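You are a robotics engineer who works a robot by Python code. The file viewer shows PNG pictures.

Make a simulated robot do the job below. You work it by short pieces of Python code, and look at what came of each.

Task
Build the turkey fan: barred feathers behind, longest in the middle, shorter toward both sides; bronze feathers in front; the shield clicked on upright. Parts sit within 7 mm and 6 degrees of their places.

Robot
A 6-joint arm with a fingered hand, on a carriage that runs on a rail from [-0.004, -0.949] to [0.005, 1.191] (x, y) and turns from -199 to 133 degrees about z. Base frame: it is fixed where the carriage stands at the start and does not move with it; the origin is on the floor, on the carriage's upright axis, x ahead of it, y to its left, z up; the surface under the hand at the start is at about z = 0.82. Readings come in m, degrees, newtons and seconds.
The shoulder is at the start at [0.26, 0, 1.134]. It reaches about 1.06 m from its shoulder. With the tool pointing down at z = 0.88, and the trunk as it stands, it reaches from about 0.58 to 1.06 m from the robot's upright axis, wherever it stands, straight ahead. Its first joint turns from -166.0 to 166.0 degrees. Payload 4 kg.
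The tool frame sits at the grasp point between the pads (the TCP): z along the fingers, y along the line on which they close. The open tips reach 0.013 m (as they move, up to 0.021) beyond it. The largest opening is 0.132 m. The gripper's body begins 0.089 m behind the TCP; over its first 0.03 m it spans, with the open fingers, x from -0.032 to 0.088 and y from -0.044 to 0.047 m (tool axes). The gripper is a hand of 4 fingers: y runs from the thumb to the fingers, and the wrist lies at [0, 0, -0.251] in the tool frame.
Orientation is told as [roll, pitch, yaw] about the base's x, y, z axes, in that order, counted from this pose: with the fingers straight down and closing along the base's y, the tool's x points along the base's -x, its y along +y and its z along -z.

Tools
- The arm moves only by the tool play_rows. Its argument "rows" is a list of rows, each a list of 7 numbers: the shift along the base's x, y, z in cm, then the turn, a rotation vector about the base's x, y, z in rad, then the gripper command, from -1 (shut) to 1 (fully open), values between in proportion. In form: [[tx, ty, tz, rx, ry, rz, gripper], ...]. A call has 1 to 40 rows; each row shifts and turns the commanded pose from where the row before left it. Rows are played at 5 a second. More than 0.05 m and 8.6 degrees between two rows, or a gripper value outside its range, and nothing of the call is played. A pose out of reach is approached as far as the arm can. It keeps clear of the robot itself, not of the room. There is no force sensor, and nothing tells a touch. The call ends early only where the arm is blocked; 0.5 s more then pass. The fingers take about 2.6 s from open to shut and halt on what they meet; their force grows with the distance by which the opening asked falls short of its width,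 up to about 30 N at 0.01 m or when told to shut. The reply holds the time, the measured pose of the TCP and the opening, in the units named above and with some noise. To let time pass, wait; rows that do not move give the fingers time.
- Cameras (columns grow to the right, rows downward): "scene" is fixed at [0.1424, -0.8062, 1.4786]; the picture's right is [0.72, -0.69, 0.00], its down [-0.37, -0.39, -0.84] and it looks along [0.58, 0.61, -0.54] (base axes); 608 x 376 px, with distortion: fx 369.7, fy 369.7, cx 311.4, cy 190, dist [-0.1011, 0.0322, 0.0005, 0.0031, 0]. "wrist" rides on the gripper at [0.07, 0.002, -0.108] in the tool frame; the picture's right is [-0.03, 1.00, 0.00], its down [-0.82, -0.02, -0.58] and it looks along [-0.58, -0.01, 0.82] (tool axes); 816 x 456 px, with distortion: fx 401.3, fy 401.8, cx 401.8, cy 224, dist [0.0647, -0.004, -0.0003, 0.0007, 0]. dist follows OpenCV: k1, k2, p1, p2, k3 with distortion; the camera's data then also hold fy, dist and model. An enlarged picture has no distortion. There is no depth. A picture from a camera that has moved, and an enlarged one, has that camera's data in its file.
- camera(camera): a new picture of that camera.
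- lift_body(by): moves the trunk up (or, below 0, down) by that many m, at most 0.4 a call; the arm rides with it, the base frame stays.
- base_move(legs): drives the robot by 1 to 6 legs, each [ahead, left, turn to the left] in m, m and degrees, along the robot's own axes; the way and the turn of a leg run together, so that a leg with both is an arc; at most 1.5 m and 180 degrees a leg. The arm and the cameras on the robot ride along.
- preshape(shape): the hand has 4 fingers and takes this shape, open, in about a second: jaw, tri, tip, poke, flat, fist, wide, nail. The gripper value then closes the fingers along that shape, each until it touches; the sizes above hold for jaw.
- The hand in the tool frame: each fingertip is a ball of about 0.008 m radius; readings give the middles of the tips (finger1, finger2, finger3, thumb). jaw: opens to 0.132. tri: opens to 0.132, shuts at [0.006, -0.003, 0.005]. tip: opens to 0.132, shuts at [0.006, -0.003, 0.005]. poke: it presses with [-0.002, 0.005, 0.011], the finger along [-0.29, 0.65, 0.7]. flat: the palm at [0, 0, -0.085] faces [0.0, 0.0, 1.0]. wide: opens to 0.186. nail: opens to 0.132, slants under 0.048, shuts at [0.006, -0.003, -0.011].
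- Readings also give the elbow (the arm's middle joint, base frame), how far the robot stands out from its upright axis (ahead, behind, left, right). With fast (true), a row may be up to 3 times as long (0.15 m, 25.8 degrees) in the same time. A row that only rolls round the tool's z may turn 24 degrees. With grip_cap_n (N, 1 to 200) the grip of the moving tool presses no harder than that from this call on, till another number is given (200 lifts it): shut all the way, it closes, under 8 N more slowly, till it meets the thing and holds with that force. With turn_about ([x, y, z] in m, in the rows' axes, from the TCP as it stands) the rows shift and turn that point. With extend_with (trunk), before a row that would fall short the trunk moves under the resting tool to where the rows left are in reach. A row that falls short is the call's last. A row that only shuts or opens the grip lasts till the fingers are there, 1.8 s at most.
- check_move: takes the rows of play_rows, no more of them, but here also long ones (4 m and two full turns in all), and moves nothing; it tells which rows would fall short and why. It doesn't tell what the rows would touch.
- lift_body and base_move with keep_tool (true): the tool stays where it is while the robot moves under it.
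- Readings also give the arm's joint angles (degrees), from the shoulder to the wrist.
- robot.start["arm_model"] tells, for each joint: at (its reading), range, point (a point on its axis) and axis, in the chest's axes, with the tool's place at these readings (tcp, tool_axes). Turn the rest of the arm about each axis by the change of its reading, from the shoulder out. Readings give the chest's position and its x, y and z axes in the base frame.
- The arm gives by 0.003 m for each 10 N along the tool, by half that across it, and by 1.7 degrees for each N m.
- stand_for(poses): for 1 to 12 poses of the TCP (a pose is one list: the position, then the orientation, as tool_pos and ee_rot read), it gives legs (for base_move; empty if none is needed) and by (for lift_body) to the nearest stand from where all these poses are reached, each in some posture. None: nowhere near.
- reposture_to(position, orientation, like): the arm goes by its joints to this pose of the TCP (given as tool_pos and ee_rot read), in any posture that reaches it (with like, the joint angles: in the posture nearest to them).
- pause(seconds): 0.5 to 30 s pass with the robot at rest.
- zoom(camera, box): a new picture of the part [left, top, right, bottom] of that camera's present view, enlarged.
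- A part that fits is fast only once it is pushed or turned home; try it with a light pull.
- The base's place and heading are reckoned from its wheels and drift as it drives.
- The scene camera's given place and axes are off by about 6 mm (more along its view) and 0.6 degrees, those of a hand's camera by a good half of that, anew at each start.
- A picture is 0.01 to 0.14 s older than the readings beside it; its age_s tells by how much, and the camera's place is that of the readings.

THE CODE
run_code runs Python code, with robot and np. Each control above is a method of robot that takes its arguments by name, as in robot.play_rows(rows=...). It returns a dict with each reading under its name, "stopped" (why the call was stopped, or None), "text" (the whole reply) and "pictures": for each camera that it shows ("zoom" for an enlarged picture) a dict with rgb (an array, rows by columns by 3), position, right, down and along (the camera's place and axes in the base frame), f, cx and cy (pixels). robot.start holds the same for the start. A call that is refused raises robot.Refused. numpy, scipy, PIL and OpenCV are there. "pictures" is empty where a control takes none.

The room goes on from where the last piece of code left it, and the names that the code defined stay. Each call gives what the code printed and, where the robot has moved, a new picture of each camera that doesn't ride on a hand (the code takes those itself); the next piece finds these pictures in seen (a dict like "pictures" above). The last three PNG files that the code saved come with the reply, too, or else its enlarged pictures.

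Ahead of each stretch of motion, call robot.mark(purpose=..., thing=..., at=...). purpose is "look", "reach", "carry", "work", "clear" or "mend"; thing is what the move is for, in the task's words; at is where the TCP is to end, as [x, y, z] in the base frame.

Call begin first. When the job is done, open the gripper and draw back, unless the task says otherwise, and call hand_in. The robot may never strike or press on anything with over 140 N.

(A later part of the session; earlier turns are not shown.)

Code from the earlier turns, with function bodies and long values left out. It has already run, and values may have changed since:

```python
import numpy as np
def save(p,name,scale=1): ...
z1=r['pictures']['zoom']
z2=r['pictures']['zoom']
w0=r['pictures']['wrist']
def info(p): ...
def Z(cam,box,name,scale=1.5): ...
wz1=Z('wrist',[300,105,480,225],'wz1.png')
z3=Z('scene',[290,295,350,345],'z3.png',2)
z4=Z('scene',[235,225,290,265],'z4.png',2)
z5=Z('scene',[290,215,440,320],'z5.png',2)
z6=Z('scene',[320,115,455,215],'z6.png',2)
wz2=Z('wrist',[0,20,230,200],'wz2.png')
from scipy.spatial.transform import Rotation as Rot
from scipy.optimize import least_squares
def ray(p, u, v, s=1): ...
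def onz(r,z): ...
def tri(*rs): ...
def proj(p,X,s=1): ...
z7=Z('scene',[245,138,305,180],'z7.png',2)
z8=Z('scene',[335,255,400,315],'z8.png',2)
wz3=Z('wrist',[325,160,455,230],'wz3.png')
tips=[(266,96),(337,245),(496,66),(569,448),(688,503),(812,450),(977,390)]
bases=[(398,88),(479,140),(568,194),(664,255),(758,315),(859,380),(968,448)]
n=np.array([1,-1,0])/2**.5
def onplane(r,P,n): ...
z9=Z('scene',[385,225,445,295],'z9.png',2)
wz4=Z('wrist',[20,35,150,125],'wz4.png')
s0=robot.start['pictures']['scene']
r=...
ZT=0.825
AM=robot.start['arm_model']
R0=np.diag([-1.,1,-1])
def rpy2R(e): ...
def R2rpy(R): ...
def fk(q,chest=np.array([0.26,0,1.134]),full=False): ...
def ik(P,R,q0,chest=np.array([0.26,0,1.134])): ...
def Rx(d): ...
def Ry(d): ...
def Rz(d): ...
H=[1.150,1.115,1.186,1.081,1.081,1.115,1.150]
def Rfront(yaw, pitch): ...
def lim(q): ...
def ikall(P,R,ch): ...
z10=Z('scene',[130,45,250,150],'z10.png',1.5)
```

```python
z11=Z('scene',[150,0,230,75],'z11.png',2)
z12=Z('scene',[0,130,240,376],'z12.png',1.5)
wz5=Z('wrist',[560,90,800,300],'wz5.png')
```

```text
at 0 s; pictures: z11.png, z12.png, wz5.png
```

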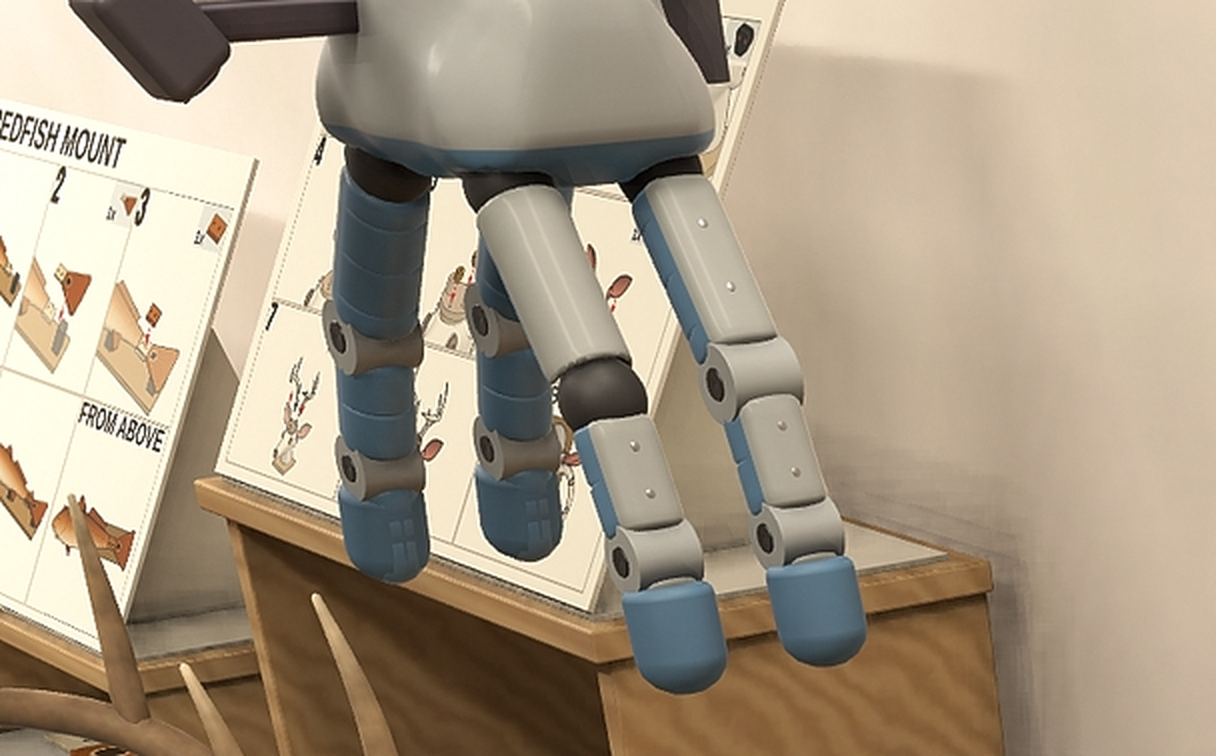

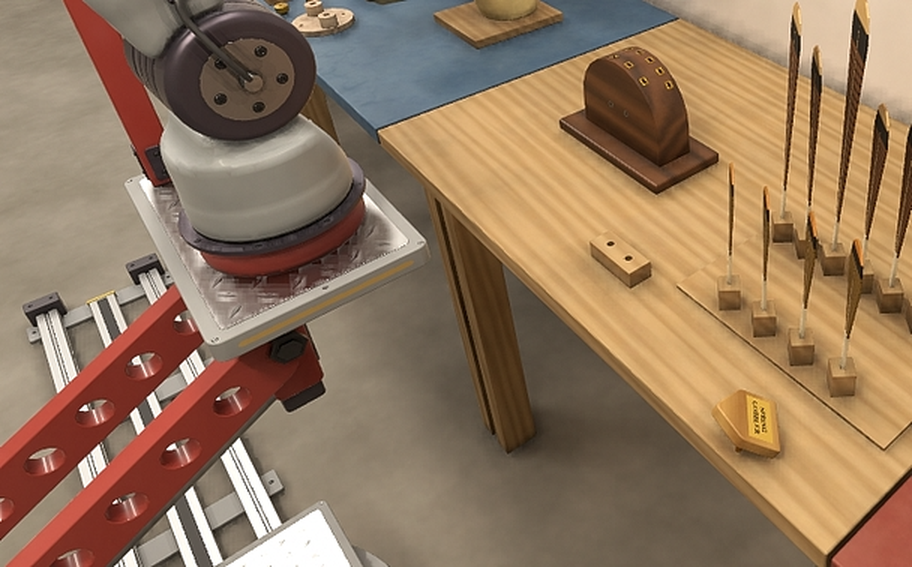

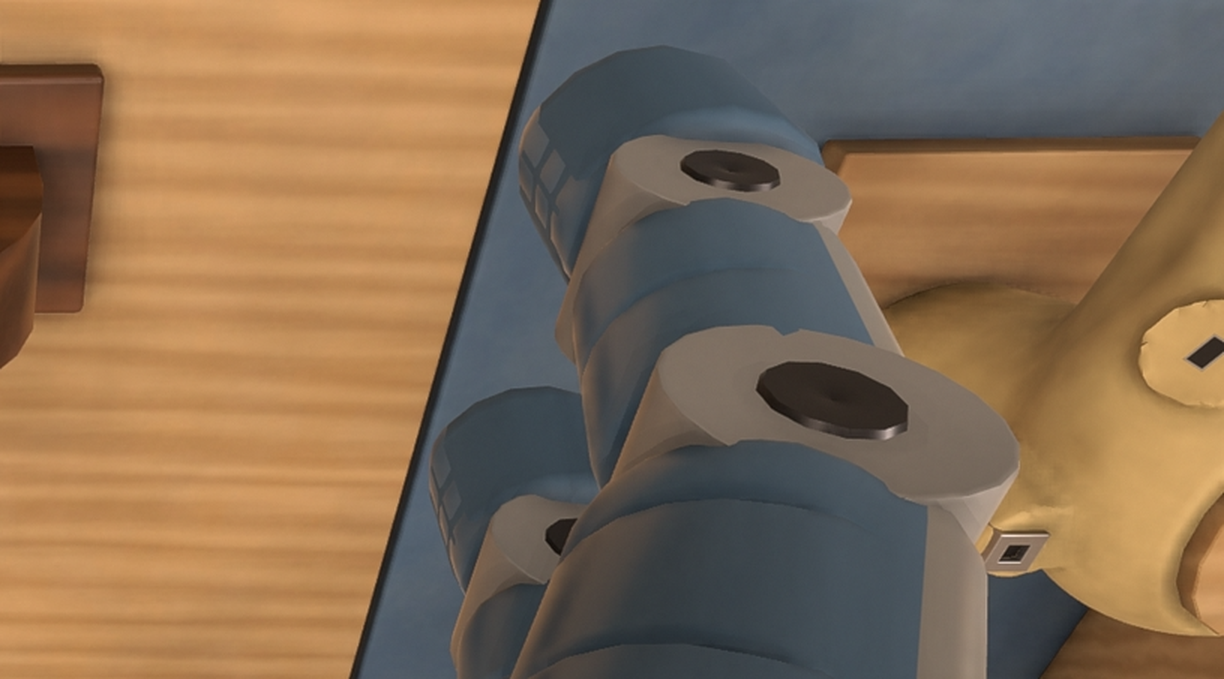

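```python
from scipy.spatial.transform import Slerp
from scipy.interpolate import CubicSpline, PchipInterpolator
from PIL import ImageDraw
class S: pass
st=S(); st.P=np.array([0.540,0.0233,1.2815]); st.R=R0.copy(); st.g=1.0; st.log=[]; st.last=robot.start
def gw(w): return float(np.clip(2*w/0.132-1,-1,1))
def rows_from(poses):
    rows=[];P,R=st.P,st.R
    for p,r,g in poses:
        rows.append([*map(float,(p-P)*100),*map(float,Rot.from_matrix(r@R.T).as_rotvec()),float(g)]);P,R=p,r
    return rows
def report(r):
    Rm=rpy2R(r['ee_rot']);d=np.array(r['tool_pos'])-st.P
    print('t',r['time'],'stopped',r['stopped'],'cmd',st.P,R2rpy(st.R).round(2),'err mm',(d*1000).round(1),'deg',np.degrees(Rot.from_matrix(Rm@st.R.T).as_rotvec()).round(2),'w',r['width'],'q',r['joint angles'])
def play(poses,**kw):
    for i in range(0,len(poses),40):
        ps=poses[i:i+40]
        r=robot.play_rows(rows=rows_from(ps),**kw)
        st.P,st.R,st.g=ps[-1][0].copy(),ps[-1][1].copy(),ps[-1][2]; st.last=r
        st.log.append((st.P.copy(),st.R.copy(),{k:v for k,v in r.items() if k!='pictures'}))
        report(r)
        if r['stopped']: print(r['text']); break
    return r
def ease(t): return t*t*(3-2*t)
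def line(P,R=None,g=None,n=None,v=0.035,w=7.,P0=None,R0_=None,g0=None,smooth=True):
    P0=st.P if P0 is None else P0; Ra=st.R if R0_ is None else R0_; g0=st.g if g0 is None else g0
    R=Ra if R is None else R; g=g0 if g is None else g; P=np.array(P,float)
    rv=Rot.from_matrix(R@Ra.T).as_rotvec()
    k=1.5 if smooth else 1
    if n is None: n=max(1,int(np.ceil(k*max(np.linalg.norm(P-P0)/v,np.degrees(np.linalg.norm(rv))/w))))
    out=[]
    for i in range(1,n+1):
        s=ease(i/n) if smooth else i/n
        out.append((P0+(P-P0)*s,Rot.from_rotvec(rv*s).as_matrix()@Ra,g0+(g-g0)*i/n))
    return out
def shot(cam='wrist',box=None,name=None,scale=1.5):
    p=(robot.camera(camera=cam)['pictures'][cam] if box is None else robot.zoom(camera=cam,box=[int(round(b)) for b in box])['pictures']['zoom'])
    p=dict(p);p['cam']=cam;p['P']=st.P.copy();p['R']=st.R.copy();p['k']=len(st.log)
    if name: save(p,name,scale)
    return p
for p in (w0,wz1,wz2,wz3,wz4,wz5): p['cam']='wrist';p['P']=st.P.copy();p['R']=st.R.copy();p['k']=0
for p in (s0,z1,z2,z3,z4,z5,z6,z7,z8,z9,z10): p['cam']='scene'
wz6=shot('wrist',[170,0,290,60])
robot.mark(purpose='reach',thing='longest barred feather',at=[0.726,-0.377,1.15])
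r=play(line([0.62,-0.16,1.285],Rz(-55)@R0,w=8))
w1=shot(name='w1.png')
```

```text
t 2.6 stopped None cmd [ 0.62  -0.16   1.285] [  0.   0. -55.] err mm [ 2.2 -0.9 -0.4] deg [-0.02 -0.14  0.1 ] w 0.132 q [24.1, -3.2, 0.0, 102.9, 0.1, 80.1, -59.2]
at 3 s; pictures: scene, w1.png
```

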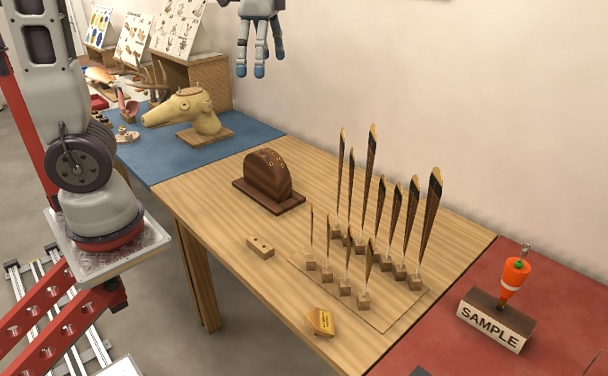

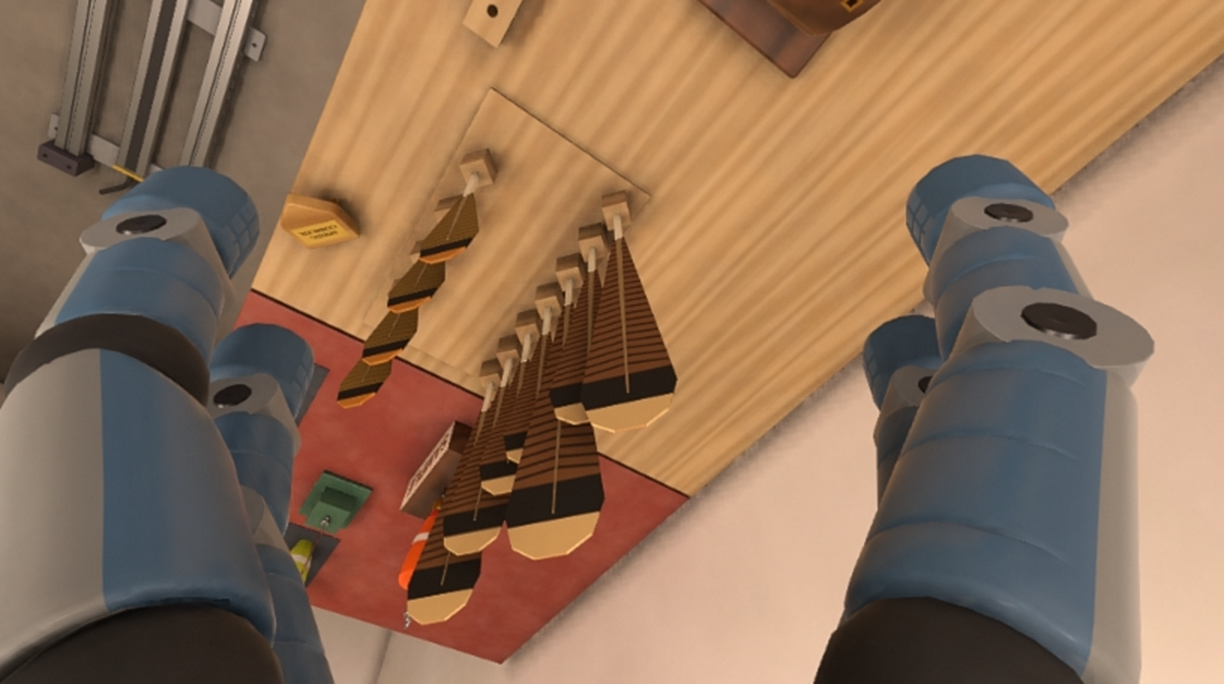

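```python
w1a=shot('wrist',[290,115,460,280],'w1a.png')
w1b=shot('wrist',[260,230,470,425],'w1b.png')
w1c=shot('wrist',[170,110,260,175],'w1c.png')
w1d=shot('wrist',[270,50,400,150])
w1e=shot('wrist',[450,0,600,60])
w1f=shot('wrist',[350,120,450,210])
print(info(w1a))
```

```text
{'position': array([ 0.5812, -0.1027,  1.3921]), 'right': array([0.8315, 0.5554, 0.0037]), 'down': array([ 0.4509, -0.6789,  0.5794]), 'along': array([ 0.3243, -0.4801, -0.8151]), 'f': 1106.3, 'cx': 481.2, 'cy': 298.6, 'age_s': 0.118, 'cam': 'wrist', 'P': array([ 0.62 , -0.16 ,  1.285]), 'R': array([[-0.5736,  0.8192,  0.    ],
       [ 0.8192,  0.5736,  0.    ],
       [ 0.    ,  0.    , -1.    ]]), 'k': 1}
at 3 s; pictures: w1a.png, w1b.png, w1c.png
```

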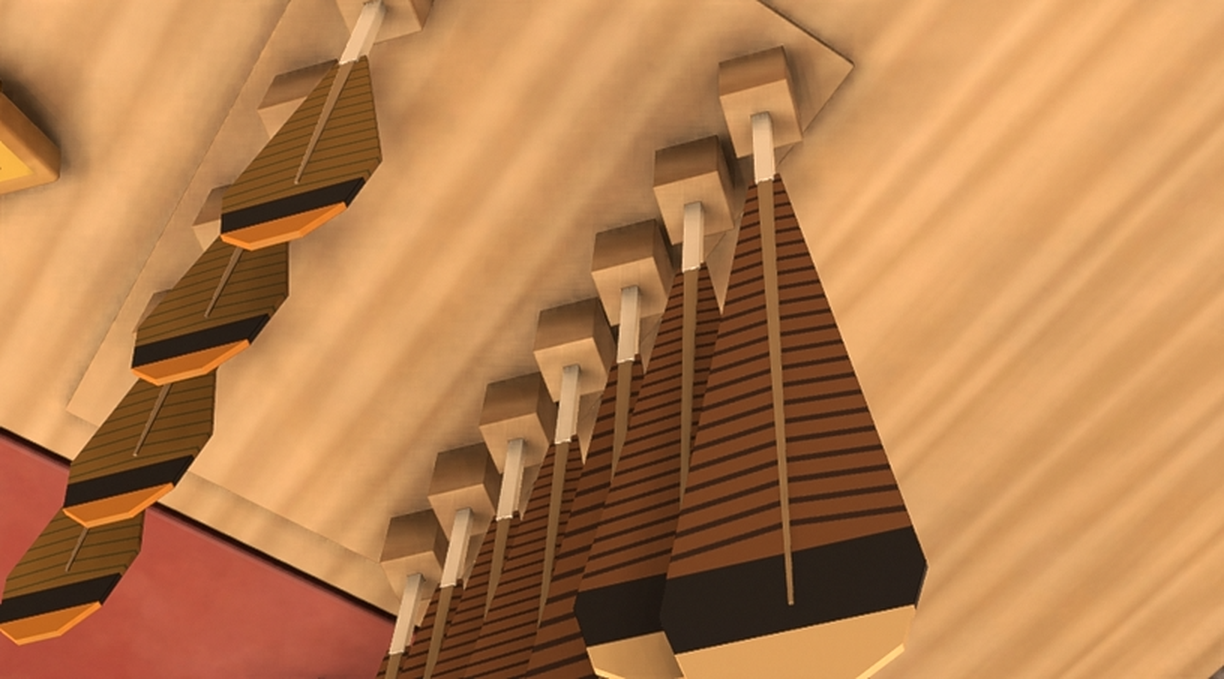

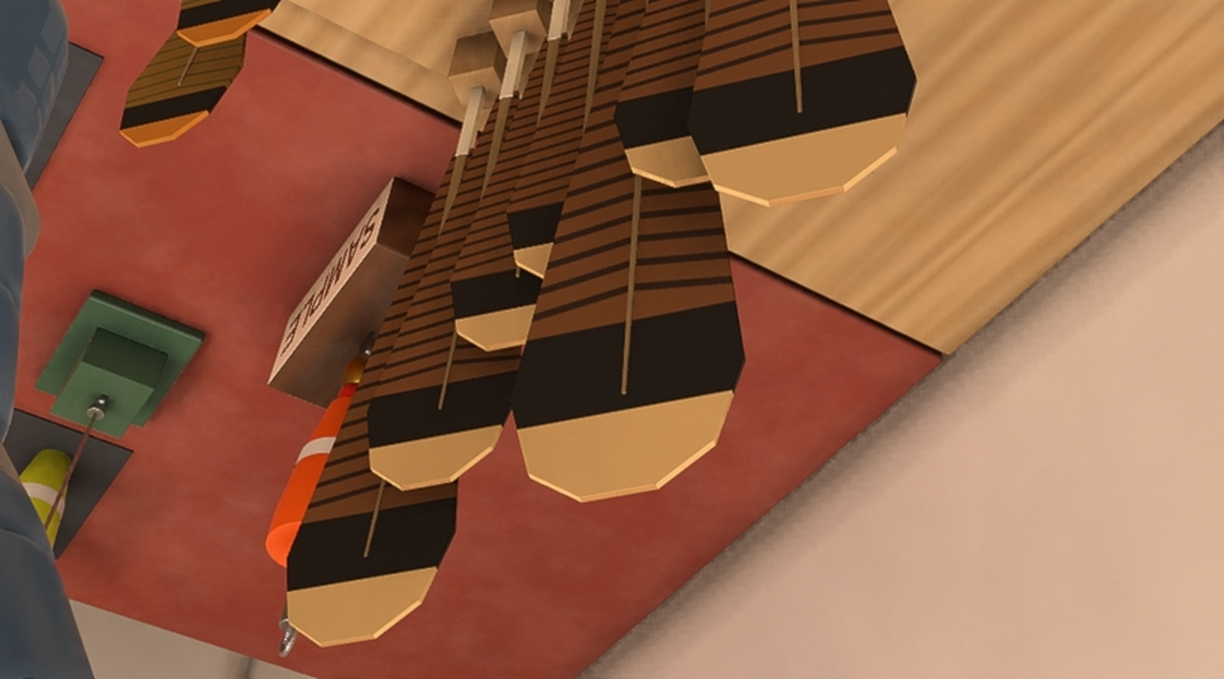

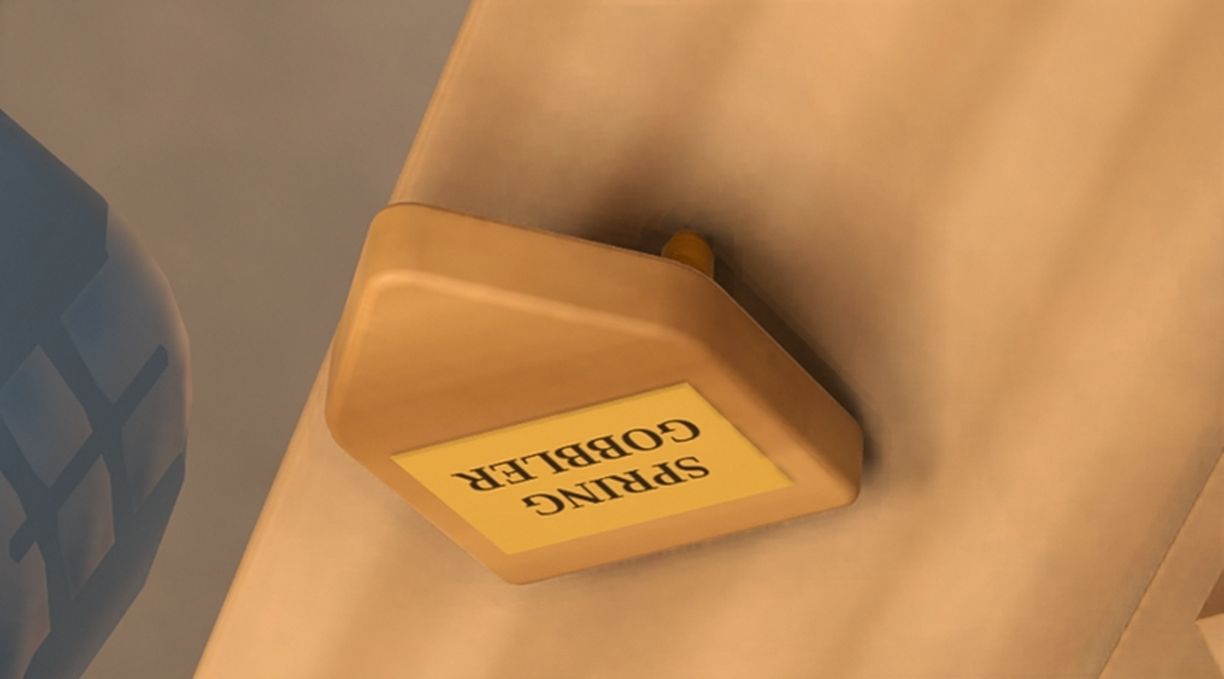

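```python
# nominal wrist camera in tool frame
def camR(p): return np.stack([p['right'],p['down'],p['along']],1)
Rc0=Rot.from_matrix([p['R'].T@camR(p) for p in (w0,w1)]).mean().as_matrix(); tc0=np.array([0.07,0.002,-0.108])
print(Rc0.T,[p['R'].T@(p['position']-p['P']) for p in (w0,w1)])
Rs0=Rot.from_matrix(camR(s0)).as_matrix(); ts0=np.array(s0['position'])
OBS=[]  # (picture, name, u, v, weight)
def ob(p,s,**kw):
    for n,(u,v) in kw.items(): OBS.append((p,n,(u+.5)/s-.5,(v+.5)/s-.5))
def obs4(p,s,pre,pts):
    ob(p,s,**{f'{pre}_{i}':q for i,q in enumerate(pts) if q is not None})
# corners: 0(+u,+n) 1(+u,-n) 2(-u,-n) 3(-u,+n)
obs4(z8,2,'Z3',[(481,470),(615,464),(641,574),(505,579)])
obs4(z8,2,'Z2',[(251,300),(382,295),(400,395),(267,400)])
obs4(z8,2,'Z1',[(41,142),(165,139),(179,231),(52,235)])
obs4(z9,2,'B4',[(237,328),(342,325),(366,399),(260,403)])
obs4(z9,2,'B5',[(390,422),(495,420),(524,498),(418,501)])
obs4(z9,2,'B6',[(549,523),(657,520),(691,603),(582,607)])
obs4(z5,2,'Z0',[(186,281),(253,279),(260,327),(191,329)])
obs4(z5,2,'B0',[(362,69),(425,68),(433,106),(369,108)])
obs4(z5,2,'B2',[(528,173),(594,172),(605,215),(539,217)])
obs4(wz4,1.5,'Z0',[(908,214),(862,327),(716,238),(762,122)])
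obs4(wz4,1.5,'Z1',[(583,220),None,None,(430,126)])
obs4(wz4,1.5,'Z2',[(256,223),None,None,(100,130)])
obs4(w1a,1.5,'B0',[(791,80),(803,141),(735,157),(720,94)])
for i,(a,b) in {1:((722,170),(654,186)),2:((656,254),(591,271)),3:((595,334),(533,350)),4:((539,408),(479,423)),5:((487,476),(428,491)),6:((437,540),(380,555))}.items():
    obs4(w1a,1.5,f'B{i}',[a,None,None,b])
obs4(z3,2,'lab',[(597,219),(752,272),(777,550),(615,497)])
obs4(w1c,1.5,'lab',[(688,383),(794,484),(508,555),(391,457)])
ob(wz2,1.5,plA=(736,73),plB=(878,546)); ob(z5,2,plA=(49,313)); ob(w1a,1.5,plB=(853,65))
for i,q in enumerate([(153,400),(277,455),(431,491),(604,502),(778,487),(937,450),(1066,393)]): ob(wz3,1.5,**{f'S_{i}':q})
for i,q in enumerate([(228,243),(464,290),(730,288),(971,235)]): ob(wz3,1.5,**{f'F_{i}':q})
for i,q in enumerate([(751,493),(676,378),(592,285),(505,222),(423,193)]): ob(z7,2,**{f'S_{i}':q})
for i,q in enumerate([(540,462),(416,324),(293,256)]): ob(z7,2,**{f'F_{i}':q})
ob(z7,2,H_0=(389,735),H_1=(262,657)); ob(wz1,1.5,H_0=(533,275.5),H_1=(686,274))
PAR=dict(sc=np.zeros(6),wc=np.zeros(6),
  rack=np.array([0.597,-0.331,0.860,0.,0.055,0.129,0.038,0.042,50.,0.012]),
  mount=np.array([0.743,0.003,0.891,0.,0.088,15.,0.032,11.,33.,0.088,0.044,0.0175,0.014]))
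FREE={'lab_0':[.51,-.45,.85],'lab_1':[.52,-.47,.85],'lab_2':[.49,-.5,.85],'lab_3':[.48,-.48,.85],'plA':[.57,-.266,.829],'plB':[.75,-.266,.829]}
FREE={k:np.array(v) for k,v in FREE.items()}
DP={}
def stand(par,nm):
    a=par['rack'];i=int(nm[1]);Rr=Rz(a[3])
    off=np.array([0,-a[4]*i,0]) if nm[0]=='Z' else np.array([a[5],a[6]-a[7]*i,0])
    return a[:3]+Rr@off
def sock(par,nm):
    m=par['mount'];i=int(nm[2]);Rm=Rz(m[3])
    if nm[0]=='S': ang=(i-3)*m[5];x=0;r=m[4]
    else: ang=[-m[8],-m[7],m[7],m[8]][i];x=-m[6];r=m[9]
    Rk=Rm@Rx(-ang)
    return m[:3]+Rm@[x,0,0]+Rk[:,2]*r,Rk
def point(par,free,nm):
    if nm in free: return free[nm]
    if nm[0] in 'ZB':
        su,sn=[(1,1),(1,-1),(-1,-1),(-1,1)][int(nm[3])];a=par['rack']
        return stand(par,nm)+Rz(a[8])@np.array([su,sn,0])*a[9]
    if nm[0] in 'SF': return sock(par,nm)[0]
    if nm[0]=='H':
        m=par['mount'];return m[:3]+Rz(m[3])@np.array([-m[10],m[11]*(2*int(nm[2])-1),m[12]])
def toolpose(p,dp):
    d=dp.get(p['k'],np.zeros(6))
    return p['P']+d[:3]*1e-3,Rot.from_rotvec(np.radians(d[3:])).as_matrix()@p['R']
def fix(p,par=None,dp=None):
    par=PAR if par is None else par; dp=DP if dp is None else dp
    q=dict(p)
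    if p['cam']=='scene':
        c=par['sc'];t=ts0+c[:3]*1e-3;R=Rot.from_rotvec(np.radians(c[3:])).as_matrix()@Rs0
    else:
        c=par['wc'];P,Rt=toolpose(p,dp);t=P+Rt@(tc0+c[:3]*1e-3);R=Rt@Rot.from_rotvec(np.radians(c[3:])).as_matrix()@Rc0
    q['position']=t;q['right'],q['down'],q['along']=R.T
    return q
def BA(sp=0.7,sr=0.1,verbose=True):
    global PAR,FREE,DP
    ks=sorted({o[0]['k'] for o in OBS if o[0]['cam']=='wrist'})
    pk=list(PAR);fk_=list(FREE)
    x0=np.concatenate([PAR[k] for k in pk]+[FREE[k] for k in fk_]+[DP.get(k,np.zeros(6)) for k in ks])
    def unpack(x):
        i=0;par={};fr={};dp={}
        for k in pk: n=len(PAR[k]);par[k]=x[i:i+n];i+=n
        for k in fk_: fr[k]=x[i:i+3];i+=3
        for k in ks: dp[k]=x[i:i+6];i+=6
        return par,fr,dp
    def f(x):
        par,fr,dp=unpack(x);cache={};pc={};res=[]
        for p,n,u,v in OBS:
            if id(p) not in cache: cache[id(p)]=fix(p,par,dp)
            if n not in pc: pc[n]=point(par,fr,n)
            res.append((proj(cache[id(p)],pc[n])[0]-[u,v])/1.0)
        res=list(np.concatenate(res))
        res+=list(par['sc']/[5,5,5,.4,.4,.4])+list(par['wc']/[3,3,3,.3,.3,.3])
        for k in ks: res+=list(dp[k]/[sp,sp,sp,sr,sr,sr])
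        return np.array(res)
    s=least_squares(f,x0,x_scale='jac',loss='soft_l1',f_scale=2)
    PAR,FREE,DP=unpack(s.x)
    e=s.fun[:2*len(OBS)].reshape(-1,2)
    if verbose:
        cov=np.linalg.pinv(s.jac.T@s.jac);sd=unpack(np.sqrt(np.diag(cov)))[0]
        print('rms',np.sqrt((e**2).mean()),[(o[1],o[0]['cam'],o[0].get('k'),x.round(1)) for o,x in zip(OBS,e) if np.abs(x).max()>2.5])
        for k in PAR: print(k,PAR[k],'\n   +-',sd[k])
        print({k:v.round(2) for k,v in DP.items()})
BA()
print(FREE)
U=Rz(PAR['rack'][8])[:,0];N=Rz(PAR['rack'][8])[:,1]
for nm,pts in {'B0':[(688,124),(916,76),(717,188),(896,150),(768,205),(845,189)],'B2':[(512,405),(745,357),(529,474),(717,442),(582,500),(657,487)],'B6':[(288,566),(457,530),(296,628),(422,600),(324,645),(376,636)],'B5':[(368,418),(372,468),(490,452),(402,488),(452,480)]}.items():
    Pb=stand(PAR,nm);print(nm,Pb,[(round((X-Pb)@U*1e3,1),round(X[2],4)) for X in [onplane(ray(fix(w1b),*c,1.5),Pb,N) for c in pts]])
```

```text
[[-0.0233  0.9997 -0.0022]
 [-0.8152 -0.0202 -0.5788]
 [-0.5787 -0.0117  0.8155]] [array([ 0.0708,  0.0016, -0.1074]), array([ 0.0692,  0.0011, -0.1071])]
rms 0.6346195175005251 [('B0_0', 'wrist', 1, array([-2.5, -0.7])), ('B6_0', 'wrist', 1, array([-1.4,  3. ]))]
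sc [-0.2048  0.6176 -6.0812 -0.1723 -0.0987 -0.211 ] 
   +- [3.4884 4.5638 3.7428 0.1187 0.1855 0.2172]
wc [ 2.611   2.5668 -1.9612  0.1717 -0.3777 -0.0342] 
   +- [2.146  2.1573 2.9491 0.131  0.1852 0.2168]
rack [ 0.6008 -0.3342  0.8552 -0.7693  0.055   0.1297  0.0403  0.042  49.1533  0.012 ] 
   +- [0.0023 0.002  0.005  0.2277 0.0004 0.001  0.0006 0.0003 0.3129 0.0001]
mount [ 0.7515  0.0046  0.879  -0.758   0.0905 14.9862  0.0321 10.9815 32.9933  0.0905  0.0445  0.0182  0.0153] 
   +- [0.0033 0.0024 0.0053 0.2375 0.0011 0.1463 0.0003 0.1319 0.338  0.0012 0.0005 0.0002 0.001 ]
{0: array([-0.2 , -0.07, -0.22, -0.02,  0.06, -0.08]), 1: array([ 0.21,  0.06,  0.33, -0.09, -0.05,  0.08])}
{'lab_0': array([ 0.5078, -0.4545,  0.851 ]), 'lab_1': array([ 0.5244, -0.4695,  0.8387]), 'lab_2': array([ 0.4935, -0.5037,  0.839 ]), 'lab_3': array([ 0.4769, -0.4887,  0.8513]), 'plA': array([ 0.5769, -0.2691,  0.8221]), 'plB': array([ 0.7537, -0.2697,  0.8296])}
B0 [ 0.731  -0.2956  0.8552] [(np.float64(-29.2), np.float64(1.1087)), (np.float64(33.1), np.float64(1.1084)), (np.float64(-20.7), np.float64(1.1354)), (np.float64(25.4), np.float64(1.1346)), (np.float64(-7.6), np.float64(1.1449)), (np.float64(11.8), np.float64(1.1446))]
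B2 [ 0.7299 -0.3796  0.8552] [(np.float64(-30.5), np.float64(1.1466)), (np.float64(36.1), np.float64(1.1444)), (np.float64(-22.5), np.float64(1.17)), (np.float64(28.6), np.float64(1.17)), (np.float64(-6.9), np.float64(1.1804)), (np.float64(13.1), np.float64(1.1803))]
B6 [ 0.7277 -0.5475  0.8552] [(np.float64(-32.8), np.float64(1.1091)), (np.float64(30.8), np.float64(1.1058)), (np.float64(-22.9), np.float64(1.1335)), (np.float64(22.5), np.float64(1.1305)), (np.float64(-10.5), np.float64(1.1413)), (np.float64(8.2), np.float64(1.141))]
B5 [ 0.7282 -0.5055  0.8552] [(np.float64(-30.5), np.float64(1.0728)), (np.float64(-23.9), np.float64(1.0949)), (np.float64(20.1), np.float64(1.0968)), (np.float64(-10.5), np.float64(1.1053)), (np.float64(7.8), np.float64(1.1055))]
at 3 s; pictures: none, as the robot has not moved
```

```python
RG=Rz(-130.85)@R0
robot.mark(purpose='reach',thing='longest barred feather',at=[0.732,-0.377,1.156])
r=play(line([0.732,-0.377,1.212],RG,g=gw(0.028),w=8))
print(r['fingertips'])
w2=shot(name='w2.png')
w2a=shot('wrist',[300,0,500,180],'w2a.png')
s2a=shot('scene',[335,60,415,150],'s2a.png',2)
```

```text
t 6.1 stopped None cmd [ 0.732 -0.377  1.212] [   0.      0.   -130.85] err mm [0.6 2.2 0.3] deg [ 0.11  0.43 -0.05] w 0.0305 q [38.5, 27.0, 0.0, 73.8, -0.2, 79.5, 2.4]
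[[0.018, 0.0242, 0.0055], [-0.0175, 0.0236, 0.0043], [-0.0177, -0.0239, 0.0053], [0.0179, -0.0215, 0.0051]]
at 6 s; pictures: scene, w2.png, w2a.png, s2a.png
```

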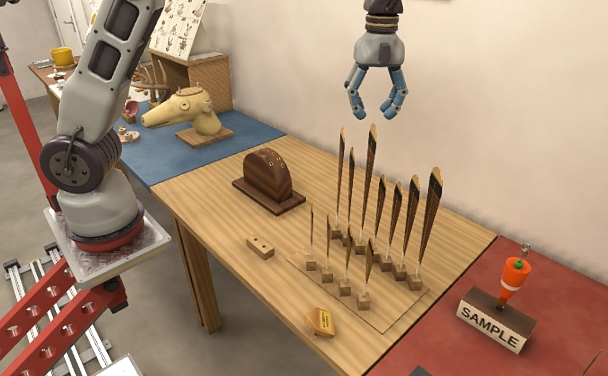

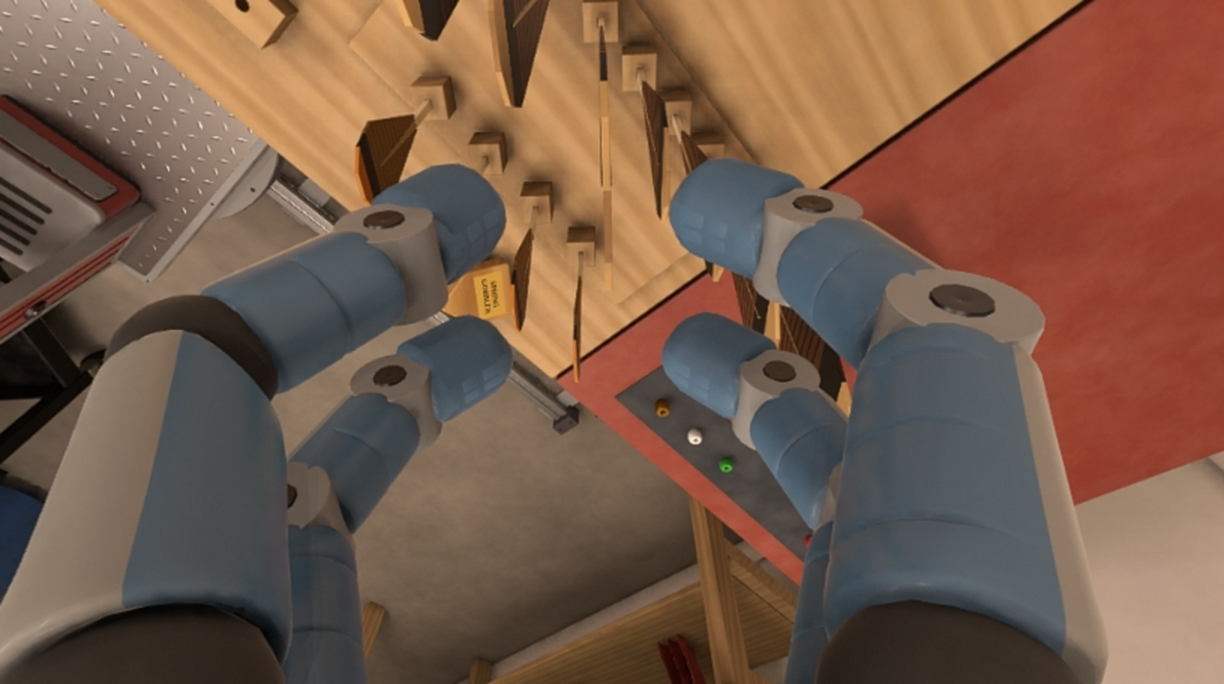

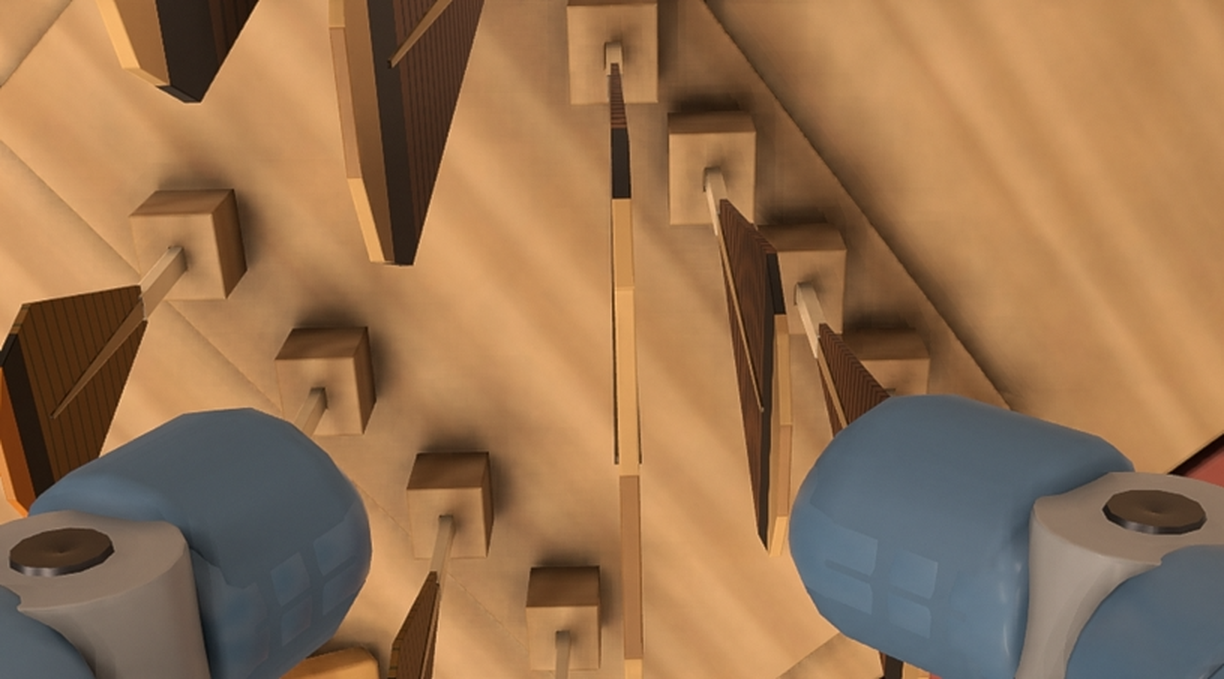

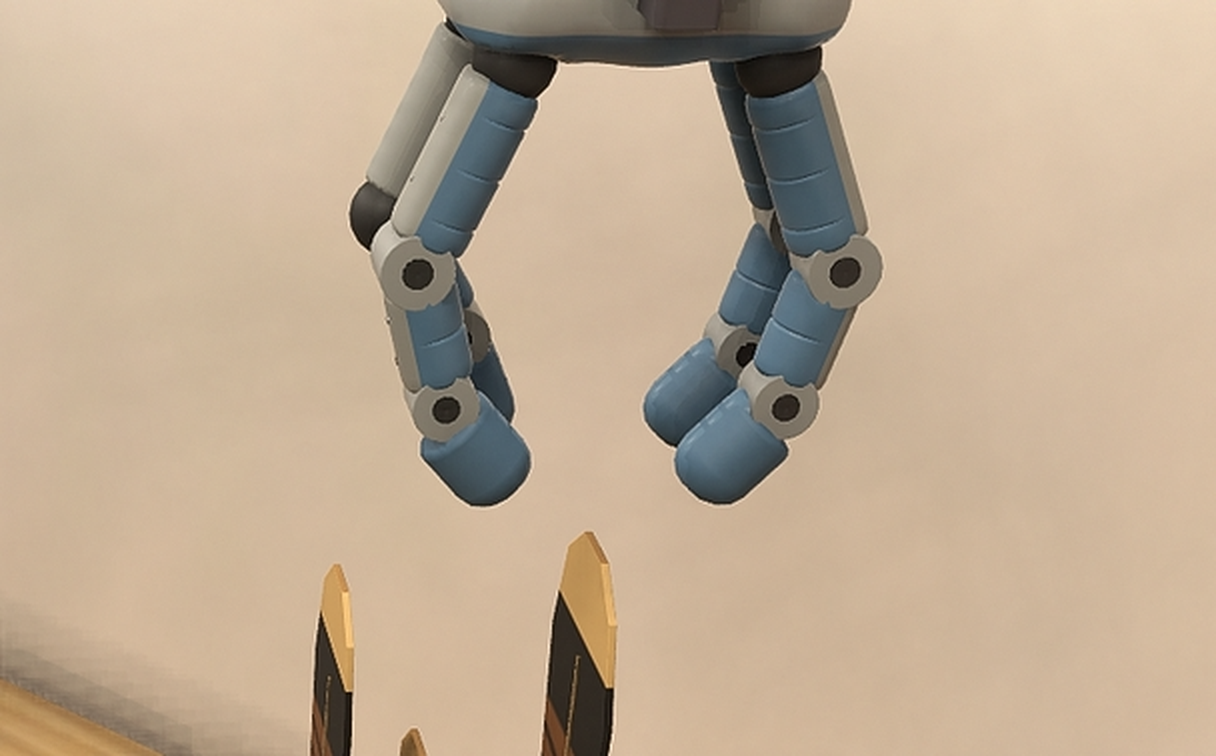

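```python
def estimates(p):
    k=p['k']; r=robot.start if k==0 else st.log[k-1][2]
    out=[]
    out.append((np.array(r['tool_pos']),rpy2R(r['ee_rot'])))
    Rt=Rot.from_matrix(camR(p)@Rc0.T).as_matrix(); out.append((np.array(p['position'])-Rt@tc0,Rt))
    out.append(fk(r['joint angles'],np.array(r['chest position'])))
    out.append(fk(r['joint angles']))
    return [np.r_[(P-p['P'])*1e3,np.degrees(Rot.from_matrix(R@p['R'].T).as_rotvec())] for P,R in out]
for p in (w0,w1,w2): print(np.round(estimates(p),2))
print(st.last['chest position'],st.last['robot x, y, heading'])
w2b=shot('wrist',[230,30,420,190],'w2b.png')
w2c=shot('wrist',[290,160,360,225],'w2c.png')
w2d=shot('wrist',[380,0,490,110],'w2d.png')
```

```text
[[ 0.8  -0.6  -0.3   0.1  -0.1   0.  ]
 [-0.89 -0.66 -0.65 -0.09  0.04 -0.07]
 [ 0.06  0.96 -0.76  0.    0.    0.  ]
 [ 0.26  0.26  0.04  0.    0.    0.  ]]
[[ 2.2  -0.9  -0.4  -0.02 -0.14  0.1 ]
 [-0.03 -1.11 -0.85  0.01 -0.1   0.07]
 [ 0.28 -0.   -1.4   0.01 -0.22  0.09]
 [ 0.38 -0.7  -0.6   0.01 -0.22  0.09]]
[[ 0.6   2.2   0.3   0.11  0.43 -0.05]
 [ 0.79  1.4  -1.    0.21  0.35 -0.05]
 [-0.25  1.21 -1.6   0.04  0.35 -0.01]
 [-0.05  0.51 -0.8   0.04  0.35 -0.01]]
[0.2598, 0.0007, 1.1332] [0.0013, 0.0042, -0.5]
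at 6 s; pictures: w2b.png, w2c.png, w2d.png
```

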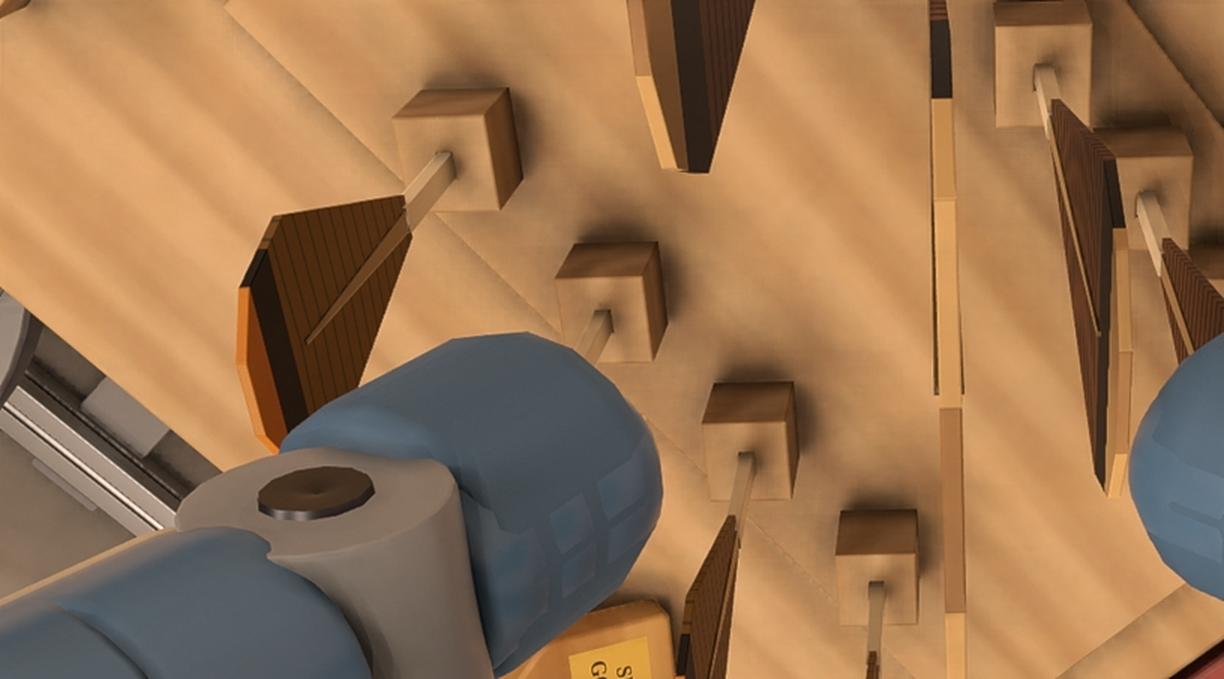

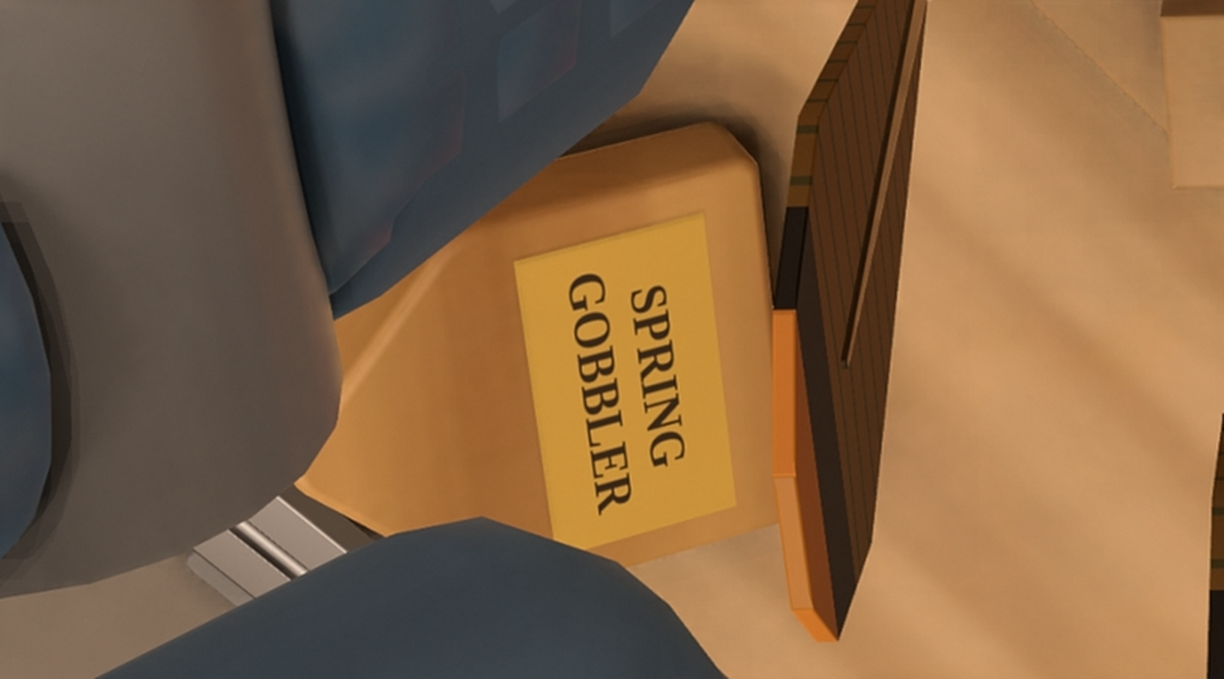

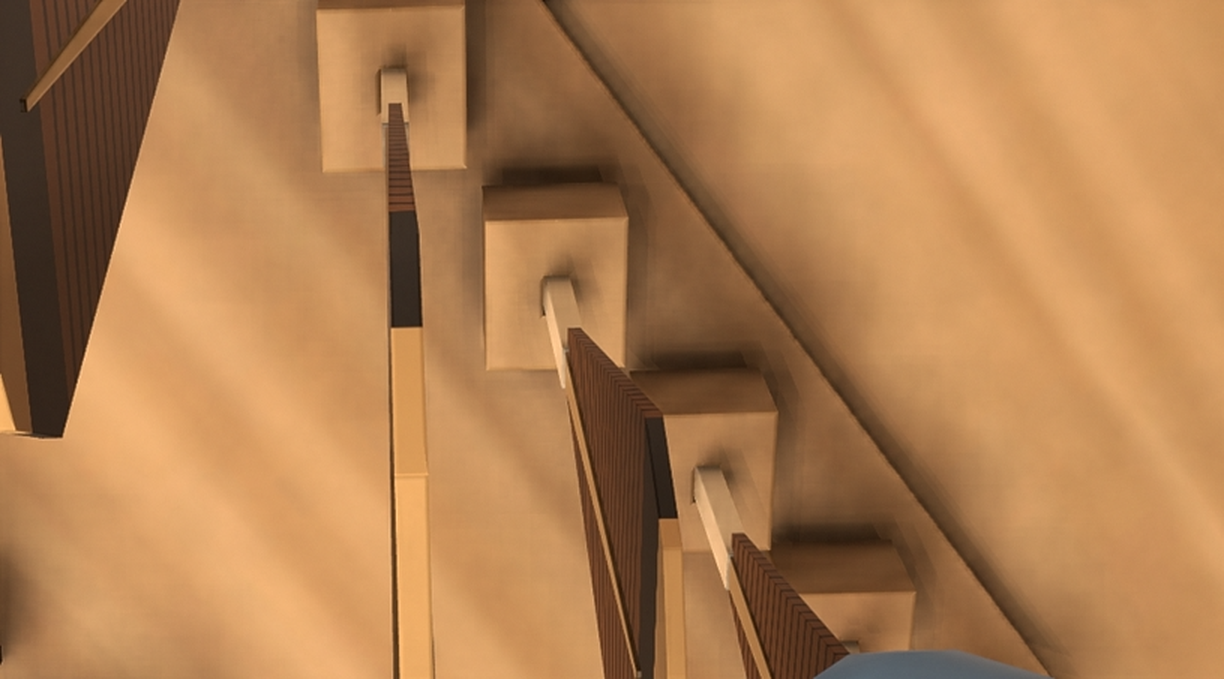

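```python
CHEST=np.array([0.26,0,1.134])
def meas(k,pic=None):
    r=robot.start if k==0 else st.log[k-1][2]
    P1,R1=fk(r['joint angles'],CHEST);P2,R2=np.array(r['tool_pos']),rpy2R(r['ee_rot'])
    return 0.8*P1+0.2*P2,Rot.from_matrix([R1,R2]).mean([0.75,0.25]).as_matrix()
MEAS={0:(np.array([0.540,0.0233,1.2816]),R0.copy())}
def toolpose(p,dp=None):
    dp=DP if dp is None else dp
    k=p['k']
    if k not in MEAS: MEAS[k]=meas(k)
    P,R=MEAS[k];d=dp.get(k,np.zeros(6))
    return P+d[:3]*1e-3,Rot.from_rotvec(np.radians(d[3:])).as_matrix()@R
TOOLPT={}
_point=point
def BA(sp=0.5,sr=0.06,verbose=True):
    global PAR,FREE,DP
    ks=sorted({o[0]['k'] for o in OBS if o[0]['cam']=='wrist' or o[1] in TOOLPT})
    pk=list(PAR);fk_=list(FREE)
    x0=np.concatenate([PAR[k] for k in pk]+[FREE[k] for k in fk_]+[DP.get(k,np.zeros(6)) for k in ks])
    def unpack(x):
        i=0;par={};fr={};dp={}
        for k in pk: n=len(PAR[k]);par[k]=x[i:i+n];i+=n
        for k in fk_: fr[k]=x[i:i+3];i+=3
        for k in ks: dp[k]=x[i:i+6];i+=6
        return par,fr,dp
    def f(x):
        par,fr,dp=unpack(x);cache={};pc={};res=[]
        for p,n,u,v in OBS:
            if id(p) not in cache: cache[id(p)]=fix(p,par,dp)
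            if n in TOOLPT:
                P,R=toolpose(p,dp);X=P+R@TOOLPT[n][0];sg=TOOLPT[n][1]
            else:
                if n not in pc: pc[n]=point(par,fr,n)
                X=pc[n];sg=1.
            res.append((proj(cache[id(p)],X)[0]-[u,v])/sg)
        res=list(np.concatenate(res))
        res+=list(par['sc']/[5,5,5,.4,.4,.4])+list(par['wc']/[3,3,3,.3,.3,.3])
        for k in ks: res+=list(dp[k]/[sp,sp,sp,sr,sr,sr])
        return np.array(res)
    s=least_squares(f,x0,x_scale='jac',loss='soft_l1',f_scale=2)
    PAR,FREE,DP=unpack(s.x)
    e=s.fun[:2*len(OBS)].reshape(-1,2)
    if verbose:
        cov=np.linalg.pinv(s.jac.T@s.jac);sd=unpack(np.sqrt(np.diag(cov)))[0]
        print('rms',np.sqrt((e**2).mean()),[(o[1],o[0]['cam'],o[0].get('k'),x.round(1)) for o,x in zip(OBS,e) if np.abs(x).max()>2.5 or o[1] in TOOLPT])
        for k in PAR: print(k,PAR[k],'\n   +-',sd[k])
        print({k:v.round(2) for k,v in DP.items()})
obs4(w2b,1.5,'Z0',[(394,117),(484,115),(500,209),None])
obs4(w2b,1.5,'Z1',[(556,279),(643,277),(653,361),None])
obs4(w2b,1.5,'Z2',[(703,424),(787,423),(791,498),(711,501)])
obs4(w2b,1.5,'Z3',[(836,556),(918,555),(917,623),(841,625)])
obs4(w2d,1.5,'B2',[(317,10),(465,7),(466,168),(323,172)])
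obs4(w2d,1.5,'B3',[(484,220),(628,218),None,(487,369)])
obs4(w2d,1.5,'B4',[None,(778,412),None,None])
obs4(w2d,1.5,'B5',[None,(915,592),None,None])
obs4(w2c,1.5,'lab',[(514,262),(704,212),(736,505),None])
TOOLPT.update(f3a=(np.array([-0.018,-0.0235,0.005]),2.5),f2a=(np.array([-0.018,0.0235,0.005]),2.5),f1a=(np.array([0.018,0.0235,0.005]),2.5))
ob(s2a,2,f3a=(487,462),f2a=(720,460),f1a=(684,406))
BA()
P,R=toolpose(w2)
print('tip centres in w2 (1.5x)',proj(fix(w2),[P+R@np.array(t) for t in ([.018,-.0235,.005],[.018,.0235,.005],[-.018,-.0235,.005],[-.018,.0235,.005])],1.5))
for c in [(625,290),(630,476),(634,657)]:
    print(R.T@(onz(ray(fix(w2a),*c,1.5),1.18 if c[1]>300 else 1.17)-P))
print('B2 tip scene',tri(ray(fix(z6),496,67,2),ray(fix(w1b),620,494,1.5),ray(fix(w2a),632,563,1.5)), stand(PAR,'B2'))
```

```text
rms 0.762713356238513 [('B6_0', 'wrist', 1, array([-1.3,  3.7])), ('f3a', 'scene', 2, array([ 4.9, -0.2])), ('f2a', 'scene', 2, array([-2.9, -0.1])), ('f1a', 'scene', 2, array([-2.2,  0.3]))]
sc [ 7.8325  5.2588 -8.0595 -0.2223 -0.264   0.1863] 
   +- [2.8499 2.9574 1.9363 0.0904 0.1192 0.2109]
wc [ 3.3976  2.0677 -0.7654  0.1786 -0.4915 -0.391 ] 
   +- [1.4992 1.3183 1.16   0.0906 0.1249 0.2156]
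rack [ 0.6032 -0.3311  0.8599 -0.3605  0.0546  0.1289  0.04    0.0416 49.473   0.0118] 
   +- [0.0007 0.0007 0.002  0.2204 0.0002 0.0006 0.0003 0.0002 0.2704 0.0001]
mount [ 0.75    0.0058  0.883  -0.3244  0.09   14.9297  0.0319 10.9546 32.9026  0.0899  0.0439  0.018   0.0153] 
   +- [0.0013 0.0015 0.0023 0.2305 0.0009 0.1404 0.0003 0.1294 0.3269 0.0009 0.0003 0.0002 0.0009]
{0: array([ 0.06, -0.26,  0.16, -0.06,  0.  , -0.03]), 1: array([ 0.05,  0.82,  0.12,  0.04, -0.05, -0.02]), 2: array([-0.17, -0.47, -0.22, -0.01,  0.03,  0.07])}
tip centres in w2 (1.5x) [[474.4092 232.5338]
 [702.2035 229.2471]
 [495.6962 368.398 ]
 [690.0619 365.9897]]
[0.0302 0.0038 0.0411]
[0.0158 0.004  0.0311]
[-0.0037  0.0042  0.0312]
B2 tip scene (array([ 0.7364, -0.3757,  1.1781]), [0.0008733884084098142, 0.002186808511753274, 0.0022284081416707826]) [ 0.7318 -0.3751  0.8599]
at 6 s; pictures: none, as the robot has not moved
```

```python
def hold(n,g=None): return [(st.P.copy(),st.R.copy(),st.g if g is None else g)]*n
RG=Rz(-130.6)@R0
Pg=np.array([0.7355,-0.3757,1.165])
robot.mark(purpose='reach',thing='longest barred feather',at=Pg.tolist())
ps=line(Pg,RG,g=gw(0.02),n=4)+[(Pg,RG,-1.)]
r=play(ps)
print(r['fingertips'])
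w3=shot(name='w3.png')
w3a=shot('wrist',[340,0,460,100],'w3a.png')
s3a=shot('scene',[335,80,415,170],'s3a.png',2)
```

```text
t 8.6 stopped None cmd [ 0.7355 -0.3757  1.165 ] [   0.     0.  -130.6] err mm [ 0.3  0.1 -0.5] deg [ 0.04  0.36 -0.3 ] w 0.0 q [38.3, 28.2, 0.0, 79.1, -0.2, 73.0, 2.6]
[[0.0176, 0.0063, 0.0054], [-0.0179, 0.006, 0.0051], [-0.0181, -0.0066, 0.0053], [0.0185, -0.0064, 0.0033]]
at 9 s; pictures: scene, w3.png, w3a.png, s3a.png
```

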